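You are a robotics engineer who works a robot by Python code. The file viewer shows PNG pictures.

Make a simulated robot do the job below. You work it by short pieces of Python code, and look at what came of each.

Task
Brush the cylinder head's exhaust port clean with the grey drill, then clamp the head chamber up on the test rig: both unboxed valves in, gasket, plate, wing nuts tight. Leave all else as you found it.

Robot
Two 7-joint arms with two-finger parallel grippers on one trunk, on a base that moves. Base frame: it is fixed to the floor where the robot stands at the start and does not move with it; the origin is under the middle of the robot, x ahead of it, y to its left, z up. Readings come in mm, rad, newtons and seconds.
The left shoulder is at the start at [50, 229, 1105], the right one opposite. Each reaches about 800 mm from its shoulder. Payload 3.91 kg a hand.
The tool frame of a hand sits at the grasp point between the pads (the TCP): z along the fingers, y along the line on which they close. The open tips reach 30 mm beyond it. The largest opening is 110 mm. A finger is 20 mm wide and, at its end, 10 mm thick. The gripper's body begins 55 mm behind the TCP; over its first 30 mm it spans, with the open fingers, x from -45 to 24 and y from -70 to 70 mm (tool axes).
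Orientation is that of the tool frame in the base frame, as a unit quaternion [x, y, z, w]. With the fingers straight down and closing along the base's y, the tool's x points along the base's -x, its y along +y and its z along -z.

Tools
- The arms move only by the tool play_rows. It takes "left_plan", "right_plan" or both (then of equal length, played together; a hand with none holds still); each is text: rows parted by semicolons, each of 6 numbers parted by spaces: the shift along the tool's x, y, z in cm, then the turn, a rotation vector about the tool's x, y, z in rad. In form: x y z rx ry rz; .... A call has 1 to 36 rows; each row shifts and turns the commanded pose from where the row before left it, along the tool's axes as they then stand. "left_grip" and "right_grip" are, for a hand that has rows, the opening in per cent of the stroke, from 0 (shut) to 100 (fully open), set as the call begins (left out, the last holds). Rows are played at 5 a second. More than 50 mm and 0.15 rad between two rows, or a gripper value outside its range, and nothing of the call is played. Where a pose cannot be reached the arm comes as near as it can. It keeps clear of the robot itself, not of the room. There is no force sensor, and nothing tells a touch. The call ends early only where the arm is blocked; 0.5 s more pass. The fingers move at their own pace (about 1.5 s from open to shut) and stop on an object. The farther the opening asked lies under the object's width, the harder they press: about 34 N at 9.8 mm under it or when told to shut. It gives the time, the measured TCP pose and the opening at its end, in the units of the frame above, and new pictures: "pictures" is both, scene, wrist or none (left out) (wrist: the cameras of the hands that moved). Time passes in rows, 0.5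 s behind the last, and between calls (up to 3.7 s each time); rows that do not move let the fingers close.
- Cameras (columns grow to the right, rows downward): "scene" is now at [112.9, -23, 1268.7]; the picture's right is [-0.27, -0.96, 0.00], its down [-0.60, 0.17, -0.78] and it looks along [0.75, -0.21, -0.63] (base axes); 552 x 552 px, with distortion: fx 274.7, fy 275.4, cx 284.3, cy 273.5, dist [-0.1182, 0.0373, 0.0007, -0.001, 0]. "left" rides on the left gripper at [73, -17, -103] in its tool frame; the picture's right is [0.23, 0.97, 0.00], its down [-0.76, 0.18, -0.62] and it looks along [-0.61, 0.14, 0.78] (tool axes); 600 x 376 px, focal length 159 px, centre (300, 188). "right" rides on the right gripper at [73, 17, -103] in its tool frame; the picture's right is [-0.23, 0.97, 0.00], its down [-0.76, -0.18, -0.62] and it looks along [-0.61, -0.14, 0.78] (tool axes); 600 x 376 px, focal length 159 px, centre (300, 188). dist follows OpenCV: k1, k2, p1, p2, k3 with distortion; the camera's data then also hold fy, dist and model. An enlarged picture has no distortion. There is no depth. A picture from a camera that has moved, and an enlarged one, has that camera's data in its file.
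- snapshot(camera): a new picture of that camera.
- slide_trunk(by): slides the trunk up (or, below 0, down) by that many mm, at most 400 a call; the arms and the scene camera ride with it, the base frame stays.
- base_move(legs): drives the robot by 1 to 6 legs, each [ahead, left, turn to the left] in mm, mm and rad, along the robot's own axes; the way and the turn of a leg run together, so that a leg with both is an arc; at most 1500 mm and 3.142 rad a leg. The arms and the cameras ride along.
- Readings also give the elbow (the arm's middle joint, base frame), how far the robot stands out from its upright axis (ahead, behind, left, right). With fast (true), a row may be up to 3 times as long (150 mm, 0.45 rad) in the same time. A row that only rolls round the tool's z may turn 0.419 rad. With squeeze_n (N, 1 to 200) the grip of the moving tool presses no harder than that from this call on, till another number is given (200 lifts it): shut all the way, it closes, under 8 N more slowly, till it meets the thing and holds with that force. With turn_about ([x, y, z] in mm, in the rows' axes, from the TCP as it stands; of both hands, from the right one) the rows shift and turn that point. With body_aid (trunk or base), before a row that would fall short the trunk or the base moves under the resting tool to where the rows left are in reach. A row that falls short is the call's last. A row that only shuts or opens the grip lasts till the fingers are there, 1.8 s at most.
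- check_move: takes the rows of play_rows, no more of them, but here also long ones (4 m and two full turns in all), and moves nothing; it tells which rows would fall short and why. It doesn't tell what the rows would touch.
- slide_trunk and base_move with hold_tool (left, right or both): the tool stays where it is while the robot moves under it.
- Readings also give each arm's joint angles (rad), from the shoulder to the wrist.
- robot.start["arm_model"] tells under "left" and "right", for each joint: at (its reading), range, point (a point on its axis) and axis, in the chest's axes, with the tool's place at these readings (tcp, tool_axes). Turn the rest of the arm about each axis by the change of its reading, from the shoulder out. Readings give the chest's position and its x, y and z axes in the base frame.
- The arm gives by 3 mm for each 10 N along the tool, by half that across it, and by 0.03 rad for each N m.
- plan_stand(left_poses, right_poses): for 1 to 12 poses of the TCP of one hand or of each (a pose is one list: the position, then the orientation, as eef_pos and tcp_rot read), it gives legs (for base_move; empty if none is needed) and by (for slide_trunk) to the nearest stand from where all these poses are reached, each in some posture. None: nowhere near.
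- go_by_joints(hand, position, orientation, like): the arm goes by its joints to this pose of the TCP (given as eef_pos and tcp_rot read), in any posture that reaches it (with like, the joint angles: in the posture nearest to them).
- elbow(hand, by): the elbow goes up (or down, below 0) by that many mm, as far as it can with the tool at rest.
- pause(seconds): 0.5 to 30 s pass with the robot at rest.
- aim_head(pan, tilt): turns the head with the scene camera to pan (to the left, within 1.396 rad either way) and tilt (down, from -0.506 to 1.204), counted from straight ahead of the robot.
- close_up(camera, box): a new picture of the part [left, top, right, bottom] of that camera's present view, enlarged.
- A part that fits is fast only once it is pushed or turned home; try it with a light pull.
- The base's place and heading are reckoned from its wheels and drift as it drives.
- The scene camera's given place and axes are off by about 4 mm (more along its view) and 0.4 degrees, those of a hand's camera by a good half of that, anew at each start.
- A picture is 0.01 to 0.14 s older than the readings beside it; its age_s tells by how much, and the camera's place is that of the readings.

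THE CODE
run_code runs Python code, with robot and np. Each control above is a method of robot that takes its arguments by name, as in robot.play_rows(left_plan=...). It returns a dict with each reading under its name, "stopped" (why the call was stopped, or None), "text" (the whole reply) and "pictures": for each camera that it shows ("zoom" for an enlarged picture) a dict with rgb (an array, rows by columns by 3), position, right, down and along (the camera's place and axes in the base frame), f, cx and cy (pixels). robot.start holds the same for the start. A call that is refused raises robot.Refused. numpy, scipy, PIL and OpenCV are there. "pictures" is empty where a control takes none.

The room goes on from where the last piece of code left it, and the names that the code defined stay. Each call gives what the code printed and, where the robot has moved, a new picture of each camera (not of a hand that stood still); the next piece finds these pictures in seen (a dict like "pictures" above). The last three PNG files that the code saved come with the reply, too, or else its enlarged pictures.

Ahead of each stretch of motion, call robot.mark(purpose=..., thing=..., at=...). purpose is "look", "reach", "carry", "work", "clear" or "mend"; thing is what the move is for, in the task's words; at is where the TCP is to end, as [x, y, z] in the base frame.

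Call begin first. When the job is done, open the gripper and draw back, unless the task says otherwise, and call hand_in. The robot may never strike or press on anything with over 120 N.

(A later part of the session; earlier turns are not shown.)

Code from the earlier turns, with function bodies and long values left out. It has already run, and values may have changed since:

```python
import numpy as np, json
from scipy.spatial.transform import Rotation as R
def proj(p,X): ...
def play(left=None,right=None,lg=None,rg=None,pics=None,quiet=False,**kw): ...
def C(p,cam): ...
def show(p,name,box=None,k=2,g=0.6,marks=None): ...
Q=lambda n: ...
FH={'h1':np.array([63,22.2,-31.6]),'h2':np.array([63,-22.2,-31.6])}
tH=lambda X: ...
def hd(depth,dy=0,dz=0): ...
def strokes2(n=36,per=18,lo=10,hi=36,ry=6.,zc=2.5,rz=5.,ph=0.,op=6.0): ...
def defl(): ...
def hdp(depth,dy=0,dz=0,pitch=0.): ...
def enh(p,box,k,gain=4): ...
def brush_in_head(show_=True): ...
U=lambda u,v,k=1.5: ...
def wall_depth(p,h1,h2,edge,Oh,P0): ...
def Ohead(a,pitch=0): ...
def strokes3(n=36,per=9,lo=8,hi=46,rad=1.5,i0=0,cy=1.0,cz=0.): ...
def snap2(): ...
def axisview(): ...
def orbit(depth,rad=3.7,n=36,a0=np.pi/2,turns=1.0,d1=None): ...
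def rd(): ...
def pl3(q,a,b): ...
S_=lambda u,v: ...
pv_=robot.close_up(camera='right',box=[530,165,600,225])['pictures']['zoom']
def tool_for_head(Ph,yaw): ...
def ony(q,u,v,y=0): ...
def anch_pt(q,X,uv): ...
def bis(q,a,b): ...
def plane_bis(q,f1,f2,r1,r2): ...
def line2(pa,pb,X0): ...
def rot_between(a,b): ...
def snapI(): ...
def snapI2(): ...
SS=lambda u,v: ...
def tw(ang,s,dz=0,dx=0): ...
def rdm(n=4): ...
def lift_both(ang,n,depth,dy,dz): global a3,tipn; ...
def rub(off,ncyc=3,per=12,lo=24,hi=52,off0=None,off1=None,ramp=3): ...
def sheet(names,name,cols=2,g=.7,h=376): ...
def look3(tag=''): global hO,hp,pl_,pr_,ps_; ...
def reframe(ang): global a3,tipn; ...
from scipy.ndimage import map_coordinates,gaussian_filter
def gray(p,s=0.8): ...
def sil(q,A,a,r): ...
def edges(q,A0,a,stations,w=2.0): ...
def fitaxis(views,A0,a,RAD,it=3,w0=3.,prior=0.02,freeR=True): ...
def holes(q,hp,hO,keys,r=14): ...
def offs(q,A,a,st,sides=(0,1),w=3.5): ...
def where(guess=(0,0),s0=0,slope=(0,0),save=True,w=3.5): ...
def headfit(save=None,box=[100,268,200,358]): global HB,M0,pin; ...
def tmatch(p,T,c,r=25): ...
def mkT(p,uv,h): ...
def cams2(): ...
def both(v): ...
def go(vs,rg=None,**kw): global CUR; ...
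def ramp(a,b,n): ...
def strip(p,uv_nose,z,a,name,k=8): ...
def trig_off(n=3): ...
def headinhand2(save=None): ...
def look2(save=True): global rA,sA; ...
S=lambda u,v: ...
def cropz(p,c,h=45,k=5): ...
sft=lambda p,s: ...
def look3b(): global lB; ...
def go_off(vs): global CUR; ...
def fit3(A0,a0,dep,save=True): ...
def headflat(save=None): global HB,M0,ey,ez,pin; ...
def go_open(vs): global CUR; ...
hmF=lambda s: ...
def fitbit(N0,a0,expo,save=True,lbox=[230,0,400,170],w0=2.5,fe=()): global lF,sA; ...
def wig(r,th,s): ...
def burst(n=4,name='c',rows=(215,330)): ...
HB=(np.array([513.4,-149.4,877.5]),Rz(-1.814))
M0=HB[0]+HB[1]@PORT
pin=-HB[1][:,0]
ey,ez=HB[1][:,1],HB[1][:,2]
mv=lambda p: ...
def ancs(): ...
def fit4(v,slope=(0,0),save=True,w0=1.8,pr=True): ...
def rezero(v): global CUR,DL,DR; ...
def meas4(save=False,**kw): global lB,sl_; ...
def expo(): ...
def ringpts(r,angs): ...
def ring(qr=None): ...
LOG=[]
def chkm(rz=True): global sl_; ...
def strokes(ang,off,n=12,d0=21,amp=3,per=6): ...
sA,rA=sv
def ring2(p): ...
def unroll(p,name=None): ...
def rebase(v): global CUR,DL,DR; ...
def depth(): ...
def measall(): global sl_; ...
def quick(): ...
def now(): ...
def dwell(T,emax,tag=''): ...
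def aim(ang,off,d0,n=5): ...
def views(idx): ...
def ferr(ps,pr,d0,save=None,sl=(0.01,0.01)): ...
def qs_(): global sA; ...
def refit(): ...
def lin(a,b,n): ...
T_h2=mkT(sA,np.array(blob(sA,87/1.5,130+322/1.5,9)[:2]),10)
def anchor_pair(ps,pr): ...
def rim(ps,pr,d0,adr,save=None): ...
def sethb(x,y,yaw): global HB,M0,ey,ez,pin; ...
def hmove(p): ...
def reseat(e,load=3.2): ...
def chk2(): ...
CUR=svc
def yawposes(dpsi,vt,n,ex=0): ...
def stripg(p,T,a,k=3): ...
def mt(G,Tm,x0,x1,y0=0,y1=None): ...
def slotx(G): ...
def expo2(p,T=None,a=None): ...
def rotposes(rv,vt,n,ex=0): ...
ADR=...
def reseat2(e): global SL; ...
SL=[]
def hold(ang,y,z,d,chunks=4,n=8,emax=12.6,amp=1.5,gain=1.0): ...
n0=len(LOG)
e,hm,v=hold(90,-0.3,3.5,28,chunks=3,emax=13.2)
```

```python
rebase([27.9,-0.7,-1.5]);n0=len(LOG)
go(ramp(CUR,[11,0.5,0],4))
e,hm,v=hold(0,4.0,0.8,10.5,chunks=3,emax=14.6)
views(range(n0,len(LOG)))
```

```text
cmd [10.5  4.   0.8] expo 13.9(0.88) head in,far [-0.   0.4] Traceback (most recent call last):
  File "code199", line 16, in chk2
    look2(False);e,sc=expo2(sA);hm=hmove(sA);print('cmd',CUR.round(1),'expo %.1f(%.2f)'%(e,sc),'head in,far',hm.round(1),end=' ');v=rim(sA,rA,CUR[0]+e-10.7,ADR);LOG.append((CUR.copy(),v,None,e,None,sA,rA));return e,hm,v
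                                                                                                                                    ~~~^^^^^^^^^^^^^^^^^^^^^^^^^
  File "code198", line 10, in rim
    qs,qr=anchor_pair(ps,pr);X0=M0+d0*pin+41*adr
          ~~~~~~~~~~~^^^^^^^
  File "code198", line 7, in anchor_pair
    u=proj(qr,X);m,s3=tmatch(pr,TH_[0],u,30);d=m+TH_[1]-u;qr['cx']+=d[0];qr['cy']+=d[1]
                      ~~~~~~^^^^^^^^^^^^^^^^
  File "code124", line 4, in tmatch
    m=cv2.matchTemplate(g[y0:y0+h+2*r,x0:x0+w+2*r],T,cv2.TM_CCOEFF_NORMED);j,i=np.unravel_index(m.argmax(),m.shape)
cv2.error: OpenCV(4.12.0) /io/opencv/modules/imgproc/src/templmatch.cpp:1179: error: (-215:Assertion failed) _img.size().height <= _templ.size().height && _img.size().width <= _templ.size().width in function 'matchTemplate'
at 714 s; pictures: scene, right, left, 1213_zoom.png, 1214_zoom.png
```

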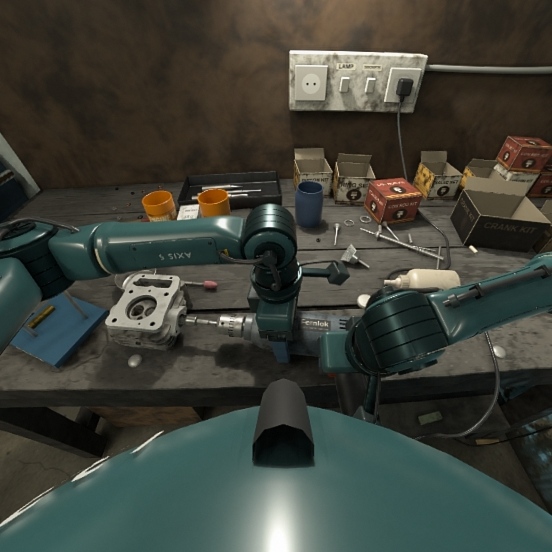

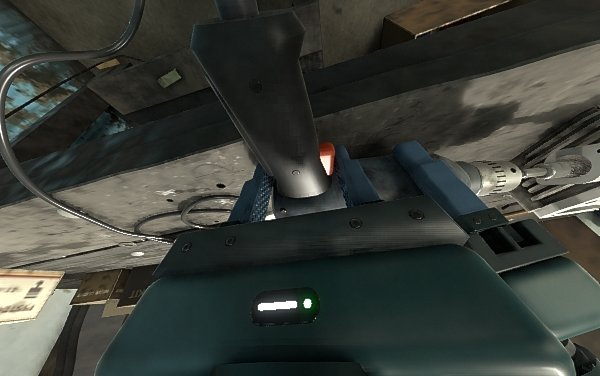

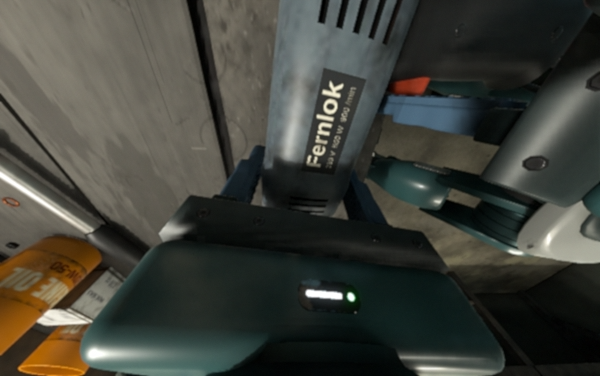

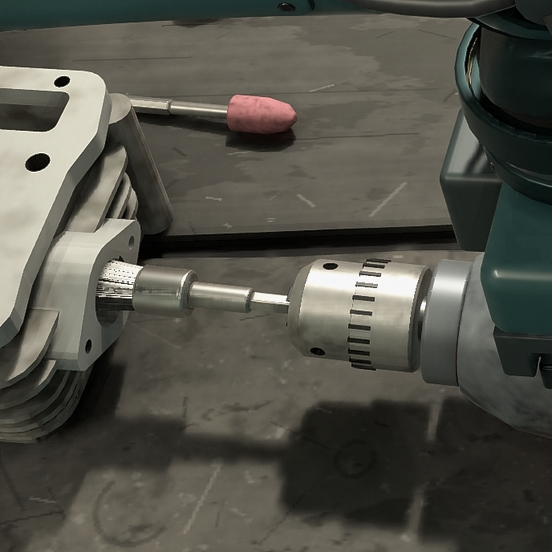

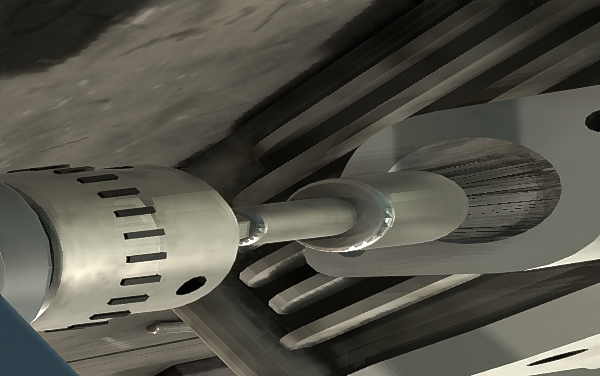

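```python
go(ramp(CUR,[12,-1.0,-1.0],3));look2(False);print(np.round(expo2(sA),2),hmove(sA).round(1))
show(sA,'a',[60,210,240,370],5,.6);show(rA,'b',[330,90,600,290],4,.55)
```

```text
[13.9   0.88] [-0.1  0.4]
at 718 s; pictures: scene, right, left, a.png, b.png
```

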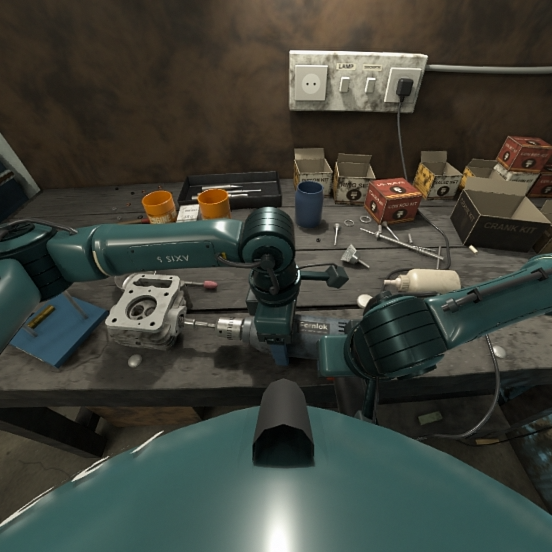

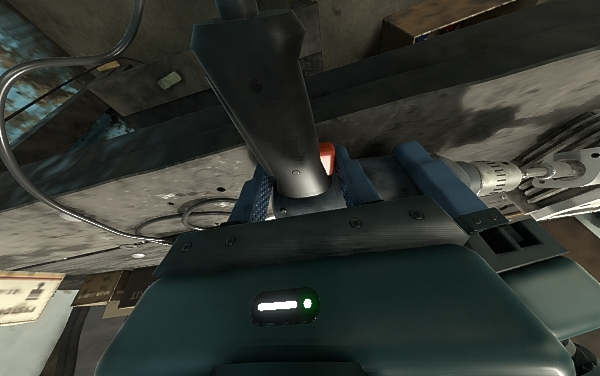

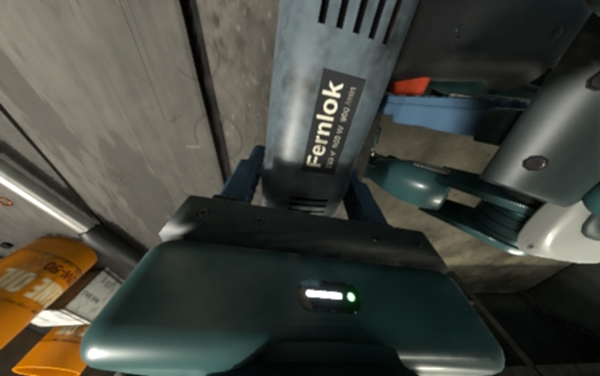

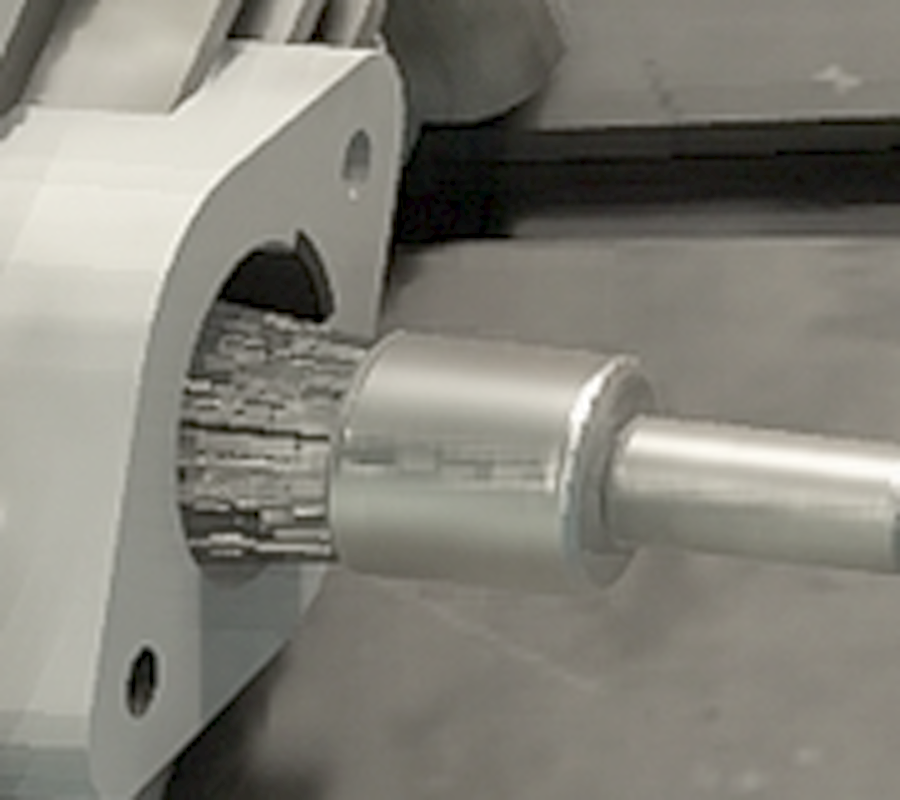

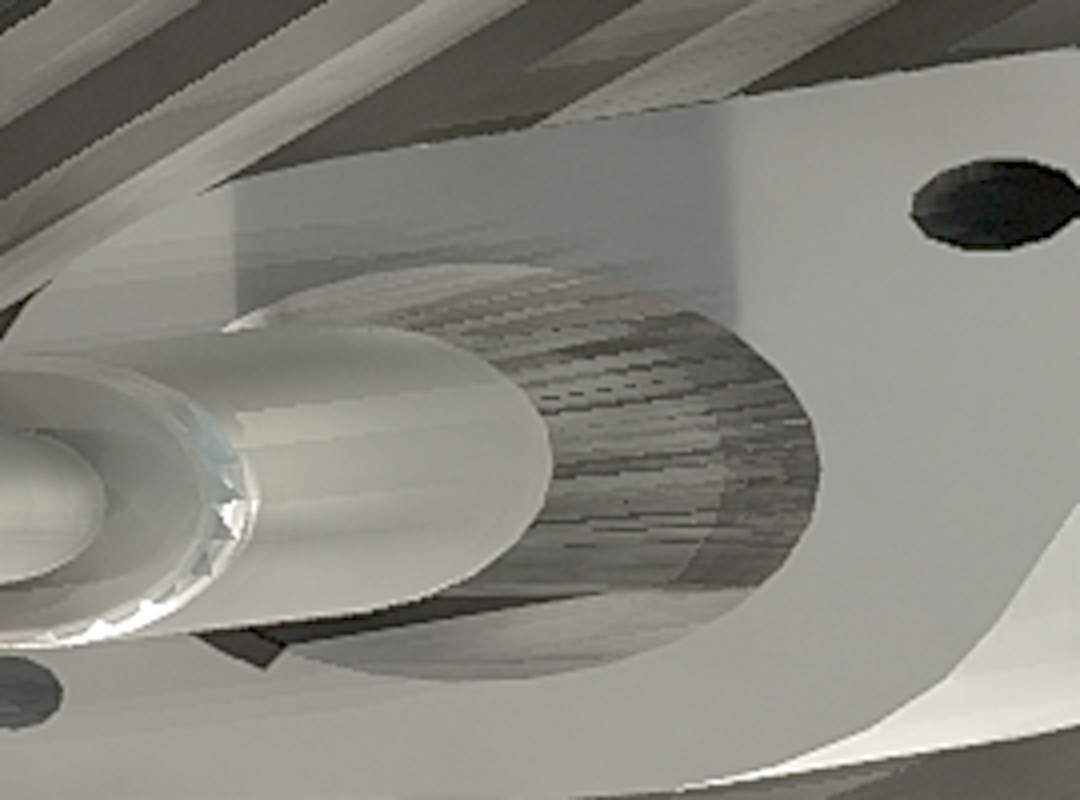

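```python
def arcshift(q,r):
    g=gray(q,1.0);gy,gx=np.gradient(g);an=np.arange(70,261,6);U0=np.array([proj(q,X) for X in ringpts(r,an)]);U1=np.array([proj(q,X) for X in ringpts(r,an+2)]);Tn=U1-U0;N=np.c_[-Tn[:,1],Tn[:,0]];N/=np.linalg.norm(N,axis=1)[:,None]
    D=np.stack(np.meshgrid(np.arange(-40,40.1,.5),np.arange(-20,20.1,.5)),-1).reshape(-1,2);Uu=U0[None]+D[:,None];c=[Uu[...,1],Uu[...,0]]
    v=map_coordinates(gx,c,order=1,mode='nearest')*N[:,0]+map_coordinates(gy,c,order=1,mode='nearest')*N[:,1];s=np.minimum(np.abs(v),.02).mean(1);i=s.argmax();return D[i],float(s[i])
qs,qr=anchor_pair(LOG[-1][5],LOG[-1][6])
for r in (11.2,11.4,11.6,11.8,12.0): print(r,arcshift(qr,r))
print(arcshift(C(rA,'right'),11.6))
```

```text
11.2 (array([ 5.5, -1.5]), 0.017351690446591843)
11.4 (array([ 3.5, -1. ]), 0.01858820290162621)
11.6 (array([ 1., -1.]), 0.018979529790644545)
11.8 (array([-0.5, -0.5]), 0.01873361148658188)
12.0 (array([-1.5, -2. ]), 0.018624309809646994)
(array([ 5.5, -6. ]), 0.01566941253193697)
at 718 s; pictures: none, as the robot has not moved
```

```python
def anchor_pair(ps,pr):
    hp,hO=HB;qs=C(ps,'scene');qr=C(pr,'right');X=hp+hO@FH['h2']
    u=proj(qs,X);m,s2=tmatch(ps,T_h2[0],u,14);d=m+T_h2[1]-u;qs['cx']+=d[0];qs['cy']+=d[1];d1=d
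    d,s3=arcshift(qr,11.7);qr['cx']+=d[0];qr['cy']+=d[1]
    qs['anch']=(d1.round(1),round(s2,2),d.round(1),round(s3*50,2));return qs,qr
v=rim(sA,rA,15,ADR);rebase([v[0]-3.2,v[1],v[2]]);n0=len(LOG)
e,hm,v=hold(0,4.3,0.8,11,chunks=3,emax=15.2)
views(range(n0,len(LOG)))
```

```text
tip [14.1 -0.5 -0.8] scores 0.73 0.94 res [ 0.4 -0.7  0.3 -0.8] (array([-0.4, -0.5]), 0.98, array([ 6., -5.]), 0.79)
cmd [11.   4.3  0.8] expo 14.2(0.95) head in,far [-0.1  0.4] tip [15.   3.4  0.4] scores 0.74 0.92 res [ 0.3 -0.5  0.2 -0.6] (array([-0.4, -0.5]), 0.98, array([-2.,  5.]), 0.85)
cmd [11.   4.3  0.4] expo 13.9(0.90) head in,far [0.  0.4] tip [14.6  3.5  0.5] scores 0.73 0.93 res [ 0.3 -0.6  0.2 -0.7] (array([-0.7, -0.5]), 0.96, array([-3.,  0.]), 0.81)
cmd [11.   4.3 -0.2] expo 13.9(0.88) head in,far [-0.   0.5] tip [14.9  2.9 -0.5] scores 0.73 0.95 res [-0.1  0.1 -0.1  0.2] (array([-0.4, -0.9]), 0.98, array([-13.,   4.]), 0.86)
head [ 507.  -144.3  877.5] yaw -1.925 rms 0.04 | free: z 877.6 pitch 0.000 roll -0.001 rms 0.03
tip now [11.  -1.2 -1.2]
cmd [11.  -1.2 -1.2] expo 14.2(0.92) head in,far [0.1 0.3] tip [14.2 -1.2 -0.9] scores 0.73 0.91 res [ 0.4 -0.6  0.3 -0.8] (array([-0.9, -0.3]), 0.96, array([ 4. , -0.5]), 0.81)
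at 730 s; pictures: scene, a.png, b.png
```

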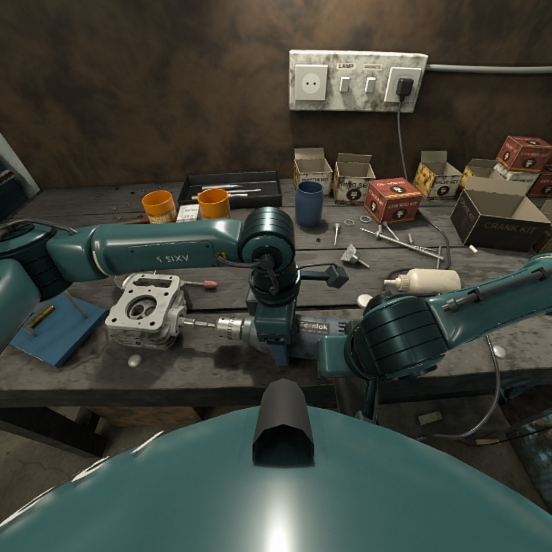

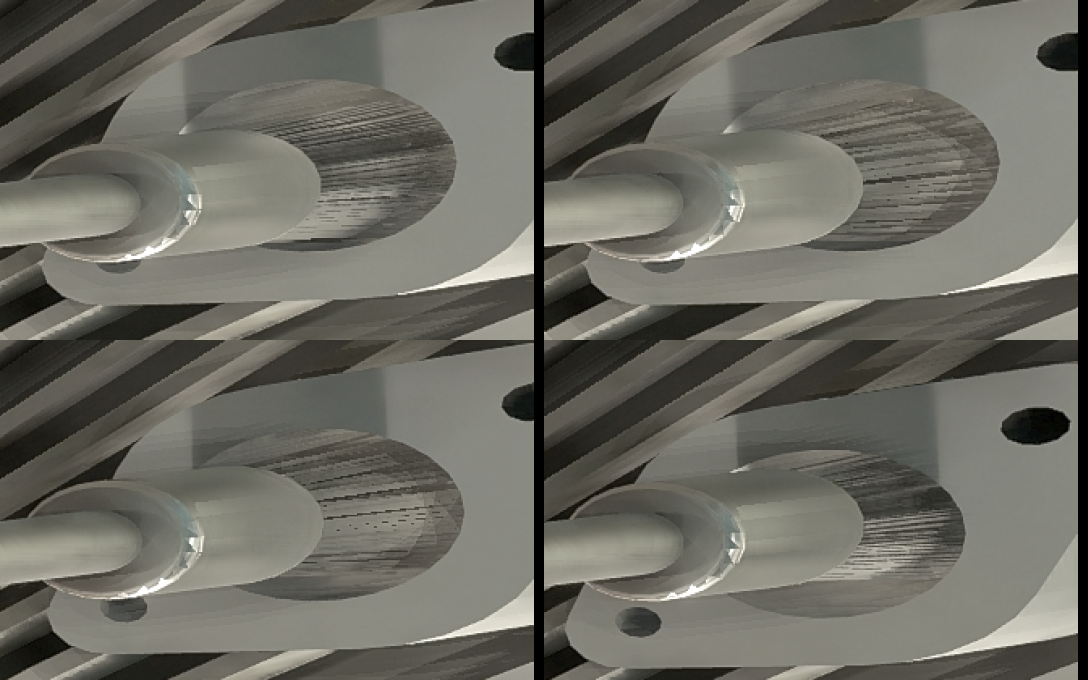

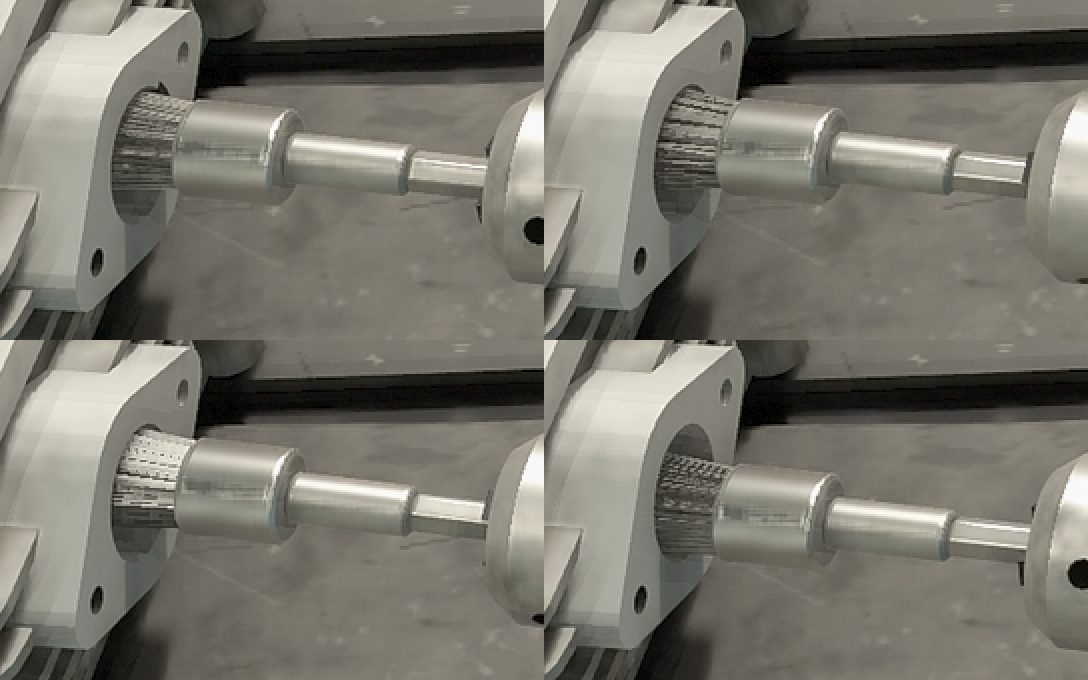

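```python
rebase([11,-1.2,-0.9]);rv=np.array([0,0,0.10]);Ls,Rs=rotposes(rv,[26.5,0,0],10,3.4)
robot.mark(purpose='work',thing='exhaust port, brushing with the drill',at=[float(x) for x in Rs[-1][0]])
play(left=Ls,right=Rs,quiet=True);rebase([26.5,0,0]);ADR=R.from_rotvec(rv).as_matrix()@ADR;n0=len(LOG)
e,hm,v=chk2();e,hm,v2=chk2();views(range(n0,len(LOG)))
```

```text
cmd [26.5  0.   0. ] expo 14.2(0.91) head in,far [-0.1  0.2] tip [29.9  0.3 -1.1] scores 0.79 0.94 res [ 0.3 -0.7  0.2 -0.8] (array([-0.7,  0. ]), 0.98, array([ 7.5, -3.5]), 0.76)
cmd [26.5  0.   0. ] expo 14.2(0.86) head in,far [0.  0.2] tip [29.8  0.1 -1. ] scores 0.79 0.96 res [ 0.2 -0.5  0.2 -0.6] (array([-0.9, -0.1]), 0.98, array([ 7.5, -3.5]), 0.84)
at 733 s; pictures: scene, right, left, a.png, b.png
```

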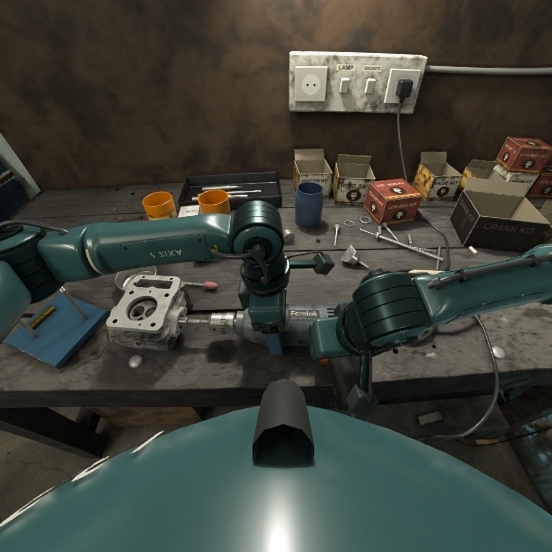

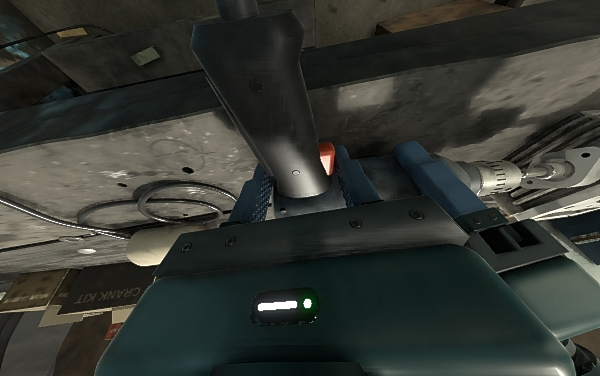

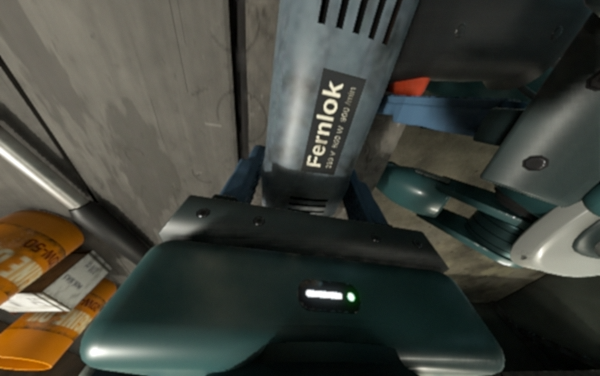

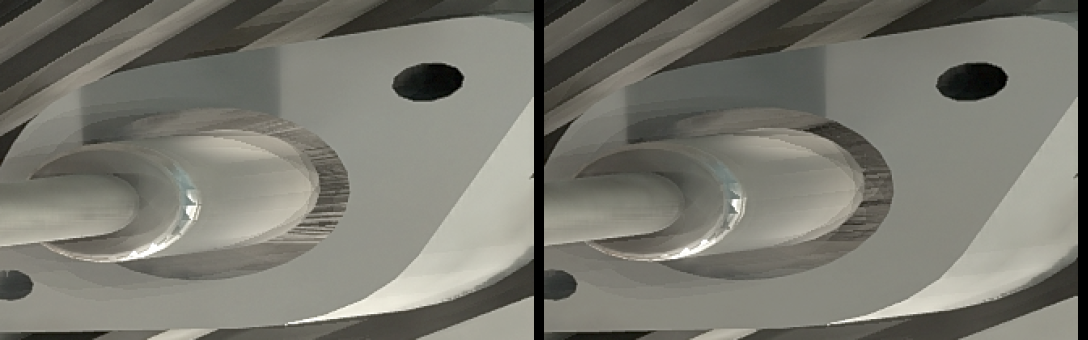

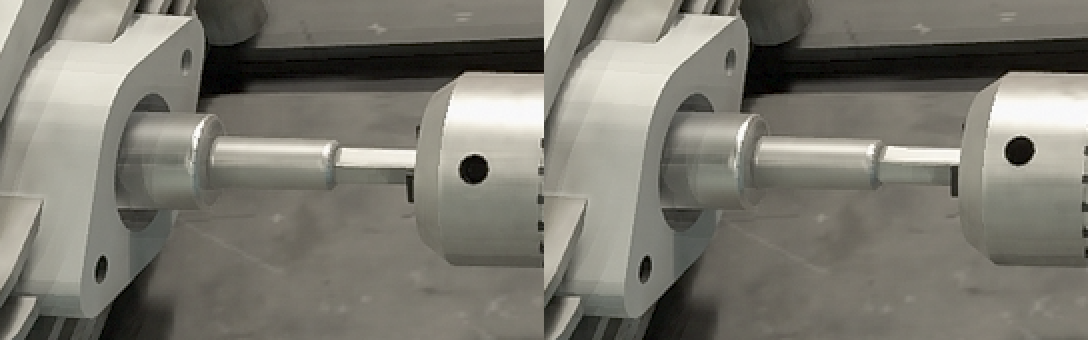

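```python
def holds(lst,d,n=8,emax=16,amp=1.2):
    hy=0;e=None
    for ang,y,z,chunks in lst:
        t=np.radians(ang);tg=np.array([-np.sin(t),np.cos(t)]);a=np.array([y,z],float)
        for k in range(chunks):
            aa=a+[hy,0];go(lin(CUR,[d,*aa],3 if k==0 else 1)+[np.array([d+amp*np.sin(2*np.pi*i/n),*aa]) for i in range(1,n+1)])
            look2(False);T_=M0+CUR[0]*pin+CUR[1]*ey+CUR[2]*ez;e,sc=expo2(sA);hm=hmove(sA);hy=.85*(hm[1]-.2)
            print(ang,'cmd',CUR.round(1),'expo %.1f'%e,'head',hm.round(1),end=' ')
            try:
                v=rim(sA,rA,CUR[0]+e-10.7,ADR)
                if abs(v[1:]).max()<4.5: a=a-tg*np.clip(v[1:]@tg,-.8,.8)
            except Exception as ex: print('no fit');v=None
            LOG.append((CUR.copy(),v,None,e,None,sA,rA))
            if e>emax: break
        if e>emax: break
        if abs(hy)>2.5: refit();hy=0
    go(ramp(CUR,[CUR[0],hy,0],3));refit();return e
rebase([26.4,0.2,-1.05]);n0=len(LOG)
e=holds([(135,-3.0,2.4,3),(180,-3.8,-0.4,3)],26);views(range(n0,len(LOG)))
```

```text
135 cmd [26.  -3.   2.4] expo 14.6 head [ 0.7 -3. ] tip [29.5 -0.1  2.7] scores 0.80 0.94 res [ 0.3 -0.6  0.2 -0.7] (array([-6.2,  7.8]), 0.96, array([ 13. , -10.5]), 0.86)
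135 cmd [26.  -6.3  1.8] expo 14.9 head [ 1.7 -6.3] tip [28.7 -2.5  1.5] scores 0.81 0.94 res [-0.4  1.  -0.4  1.2] (array([-12. ,  13.7]), 0.82, array([25. , -8.5]), 0.55)
135 cmd [26.  -8.6  2.3] expo 25.2 head [ 1.9 -7.1] tip [ 27.7 -10.2   7.8] scores 0.60 0.93 res [-1.3  2.9 -1.1  3.3] (array([-13.3,  13.4]), 0.62, array([-7.5, -7.5]), 0.63)
head [ 503.7 -142.6  877.5] yaw -1.981 rms 0.04 | free: z 877.5 pitch 0.000 roll -0.001 rms 0.02
tip now [25.5 -0.4  0. ]
at 745 s; pictures: scene, right, left, a.png, b.png
```

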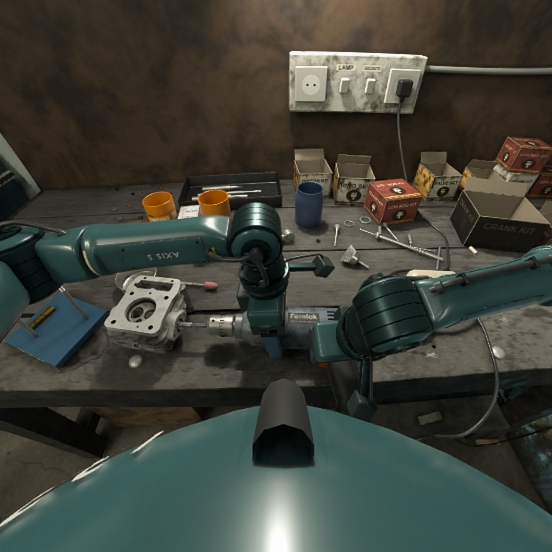

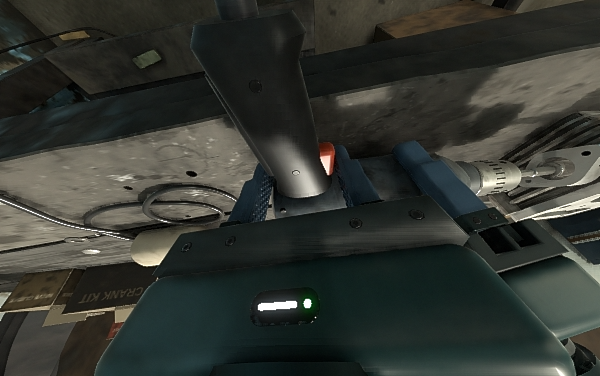

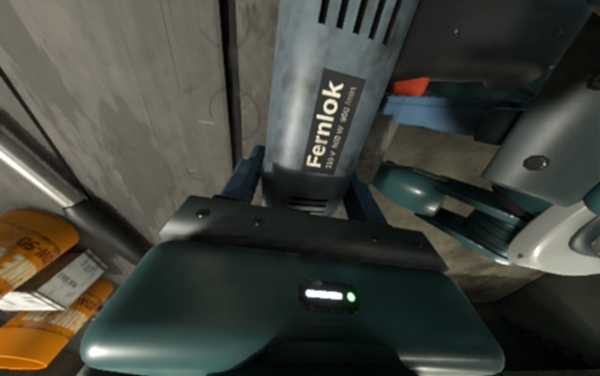

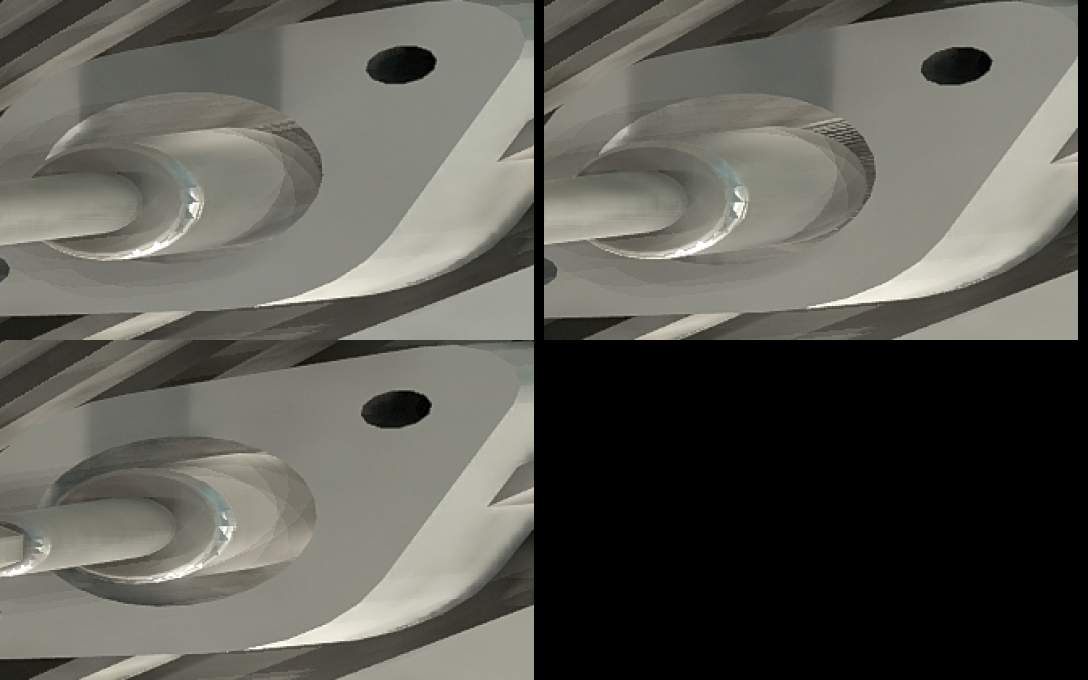

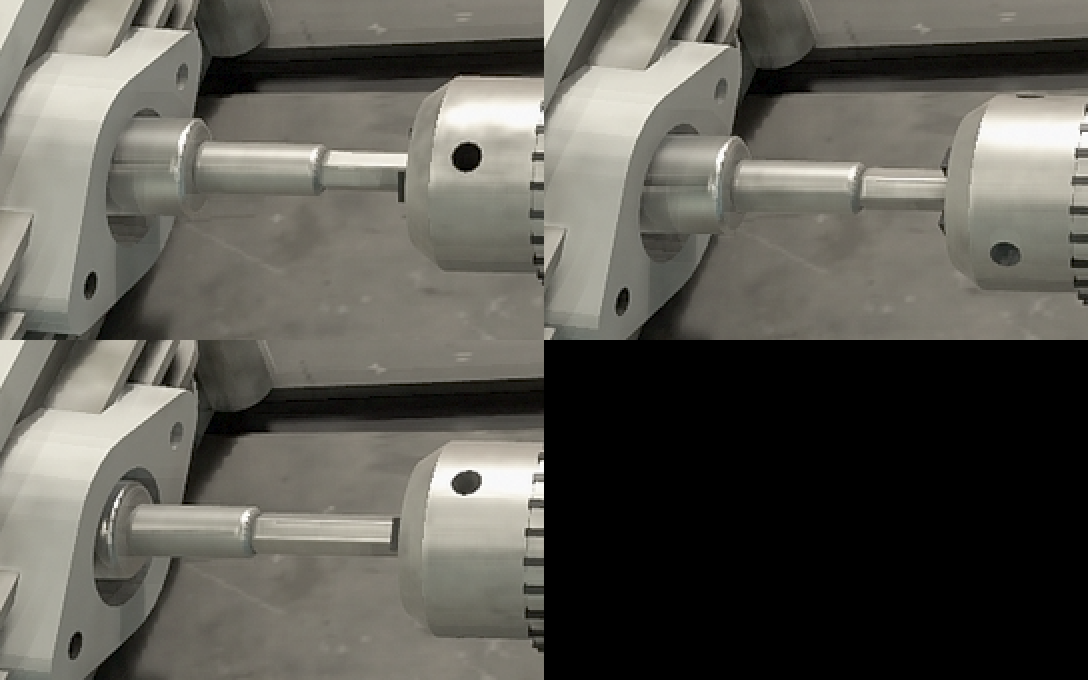

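```python
rv=np.array([0,0,-0.06])-0.045*ey;Ls,Rs=rotposes(rv,[27,0,-0.3],8,14.5)
robot.mark(purpose='mend',thing='drill, lining it up with the port to seat the bit',at=[float(x) for x in Rs[-1][0]])
play(left=Ls,right=Rs,quiet=True);rebase([27,0,-0.3]);ADR=R.from_rotvec(rv).as_matrix()@ADR;SL=[]
e=reseat2(25.2)
if e<12:
    robot.mark(purpose='work',thing='exhaust port, brushing with the drill',at=[float(x) for x in both([27,0,0])[1][0]])
    go(ramp(CUR,[27,0,0.4],5));n0=len(LOG);e,hm,v=chk2();e,hm,v2=chk2();views(range(n0,len(LOG)))
```

```text
cmd [35.5  0.  -2.2] expo 23.2(0.93) head in,far [-0.   0.3]
cmd [39.   0.  -3.2] expo 21.2(0.93) head in,far [1.3 0.1]
cmd [42.5  0.  -3.2] expo 16.9(0.96) head in,far [1.3 0.1]
cmd [46.   0.  -3.2] expo 14.6(0.90) head in,far [1.4 0. ]
cmd [49.5  0.  -3.2] expo 9.9(0.87) head in,far [1.4 0.1]
cmd [47.   0.  -0.6] expo 9.9(0.89) head in,far [ 1.5 -0.6]
head [ 504.  -141.4  877.5] yaw -1.990 rms 0.04 | free: z 877.6 pitch 0.000 roll -0.001 rms 0.02
tip now [45.8  0.3 -0.6]
cmd [27.   0.   0.4] expo 10.2(0.85) head in,far [ 0.  -0.1] tip [30.2 -1.6  0.9] scores 0.77 0.94 res [ 0.4 -0.8  0.4 -0.9] (array([-1.2,  0.7]), 0.94, array([-1., -7.]), 0.9)
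cmd [27.   0.   0.4] expo 10.9(0.96) head in,far [ 0.1 -0.1] tip [30.3 -1.5  1. ] scores 0.78 0.96 res [ 0.4 -0.7  0.3 -0.8] (array([-1.3,  0.8]), 0.94, array([-1.5, -7. ]), 0.89)
at 758 s; pictures: scene, right, left, a.png, b.png
```

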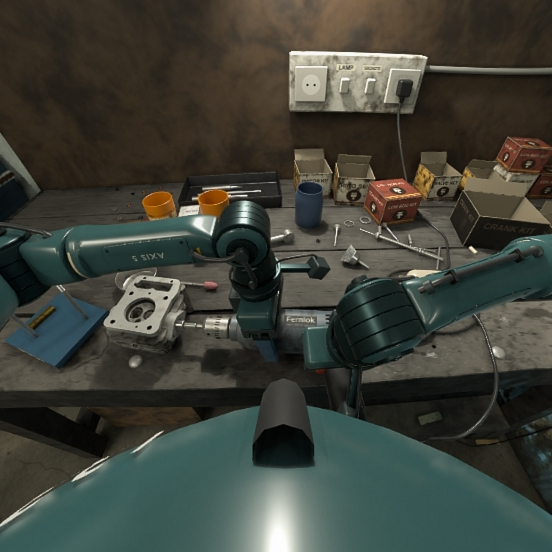

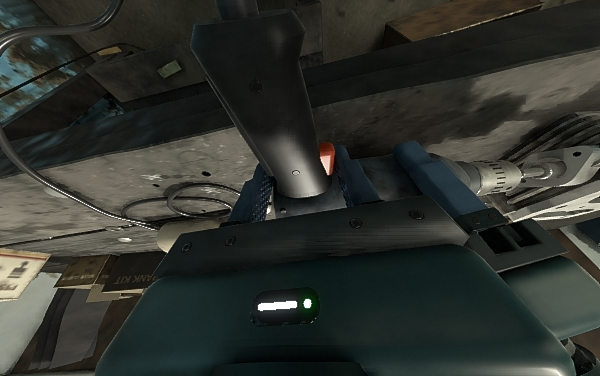

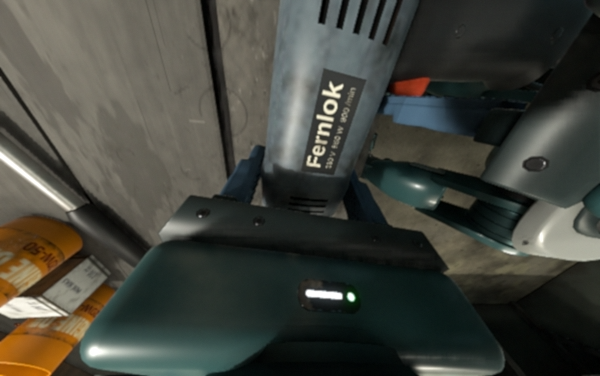

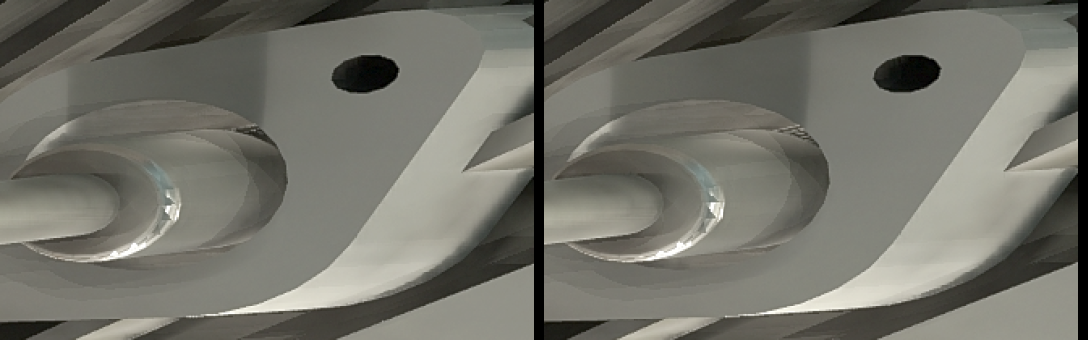

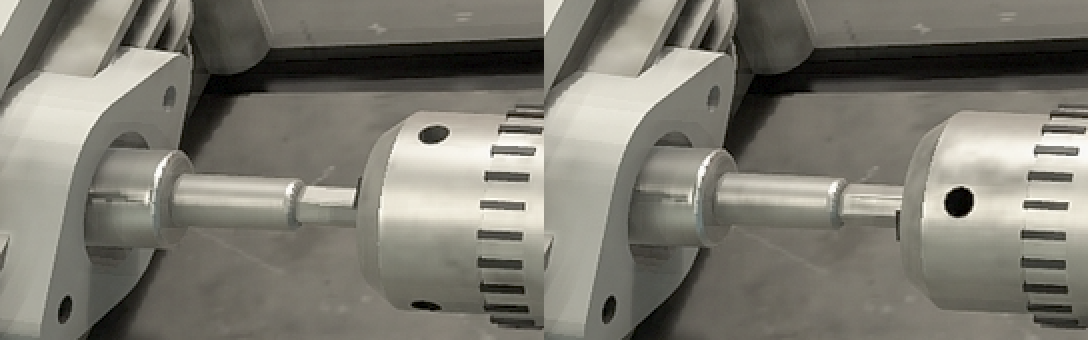

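```python
SBOX=[154,284,264,354];rebase([30.2,-1.55,0.95]);n0=len(LOG)
e=holds([(180,-3.4,-0.4,3),(225,-2.7,-3.0,3)],29,emax=14);views(range(n0,len(LOG)))
```

```text
180 cmd [29.  -3.4 -0.4] expo 10.9 head [ 0.3 -1.3] tip [28.3 -1.8 -0.6] scores 0.78 0.95 res [ 0.3 -0.6  0.2 -0.7] (array([-3.5,  3.6]), 0.93, array([ 5., -1.]), 0.79)
180 cmd [29.  -4.7  0.2] expo 10.9 head [ 0.6 -2.7] tip [28.4 -0.5  0.3] scores 0.79 0.92 res [ 0.4 -0.7  0.3 -0.9] (array([-6.2,  7.1]), 0.91, array([ 29.5, -10. ]), 0.77)
180 cmd [29.  -5.9 -0.1] expo 10.2 head [ 1.  -3.7] tip [27.1 -0.6 -1. ] scores 0.77 0.94 res [ 0.5 -1.   0.5 -1.2] (array([-8.4,  9.5]), 0.9, array([ 31.5, -19.5]), 0.72)
head [ 503.2 -141.5  877.5] yaw -2.044 rms 0.04 | free: z 877.5 pitch 0.000 roll -0.001 rms 0.03
tip now [29.2 -3.3 -0.1]
225 cmd [29.  -2.7 -3. ] expo 10.9 head [0.1 0.3] tip [28.5 -2.6 -2. ] scores 0.77 0.96 res [ 0.4 -0.8  0.3 -0.9] (array([-0.8, -0.3]), 0.9, array([ 6., -3.]), 0.73)
225 cmd [29.  -2.3 -3.3] expo 10.9 head [0.1 0.3] tip [28.7 -1.3 -3.3] scores 0.76 0.93 res [ 0.4 -0.7  0.3 -0.8] (array([-0.9, -0.2]), 0.9, array([ 1.5, -5. ]), 0.64)
225 cmd [29.  -2.9 -2.8] expo 10.6 head [0.1 0.3] tip [28.2 -3.1 -1.7] scores 0.77 0.93 res [ 0.3 -0.6  0.2 -0.7] (array([-0.9, -0.3]), 0.89, array([-8.5,  1.5]), 0.75)
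head [ 503.2 -141.5  877.5] yaw -2.045 rms 0.04 | free: z 877.6 pitch 0.000 roll -0.001 rms 0.03
tip now [29.   0.1 -0. ]
at 778 s; pictures: scene, a.png, b.png
```

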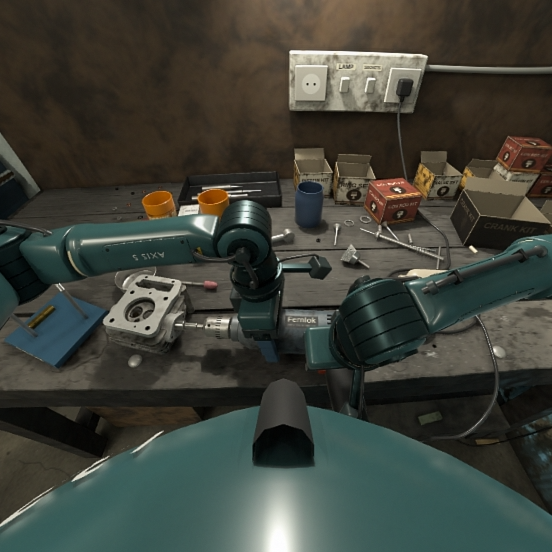

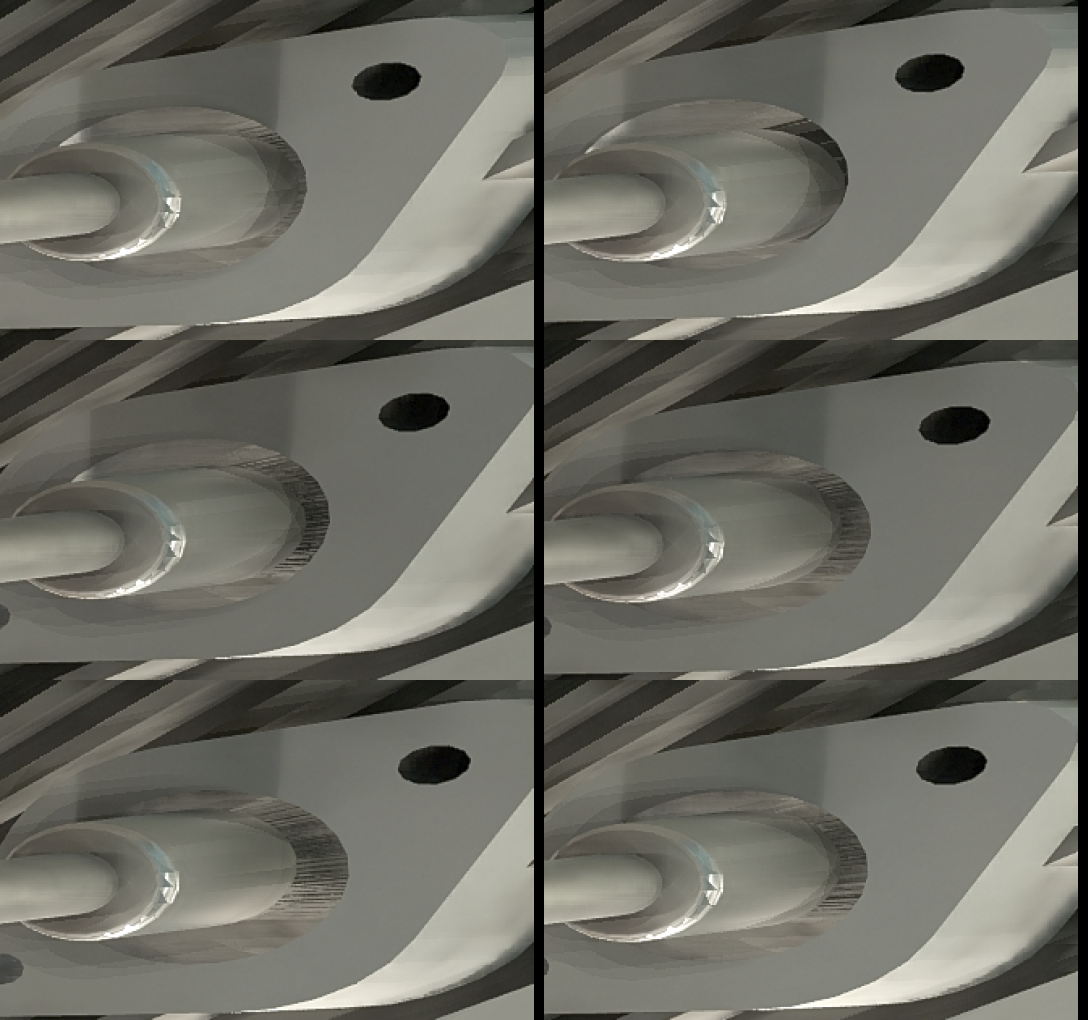

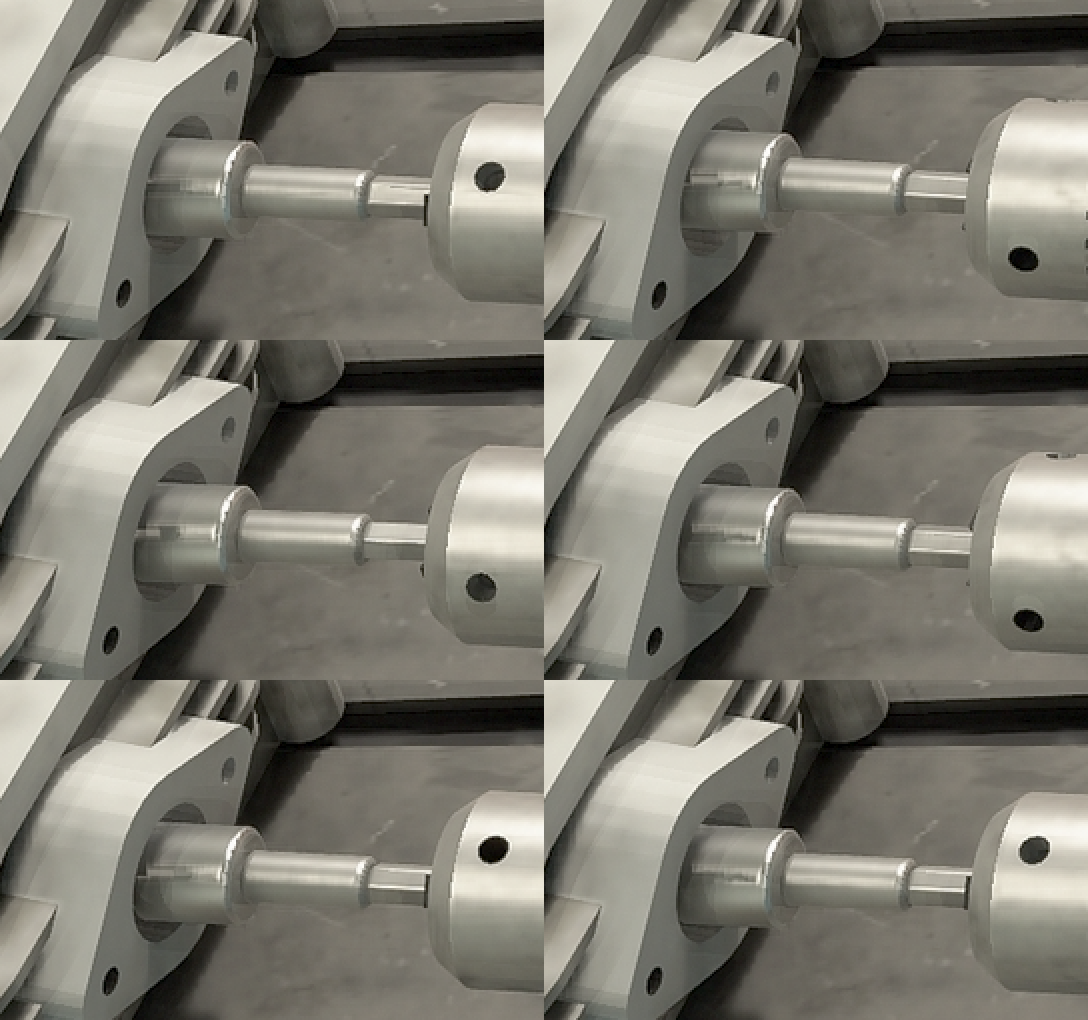

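```python
def layout(ps,pr,name,box=[330,100,580,290]):
    qs,qr=anchor_pair(ps,pr);cam=np.array(qr['position']);mk=[]
    def vis(X):
        d=cam-X;t=((M0-X)@pin)/(d@pin);Y=X+t*d;return np.linalg.norm(Y-M0)<11.7
    for an in np.arange(22.5,360,45):
        t=np.radians(an);P=[M0+s*pin+11.6*(np.cos(t)*ey+np.sin(t)*ez) for s in np.arange(0,36,2.)];mk+= [X for X in P if vis(X)]
    mk+=[X+18*pin for X in ringpts(11.6,np.arange(0,360,4)) if vis(X+18*pin)]
    show(qr,name,box,4,.55,[np.array(mk)])
sv=(HB[0][0],HB[0][1],np.arctan2(HB[1][1,0],HB[1][0,0]))
sethb(504,-141.4,-1.990);layout(LOG[n0-1][5],LOG[n0-1][6],'a')
sethb(*sv);layout(LOG[-2][5],LOG[-2][6],'b');show(pv_,'c',None,1.6,.55)
```

```text
at 778 s; pictures: a.png, b.png, c.png
```

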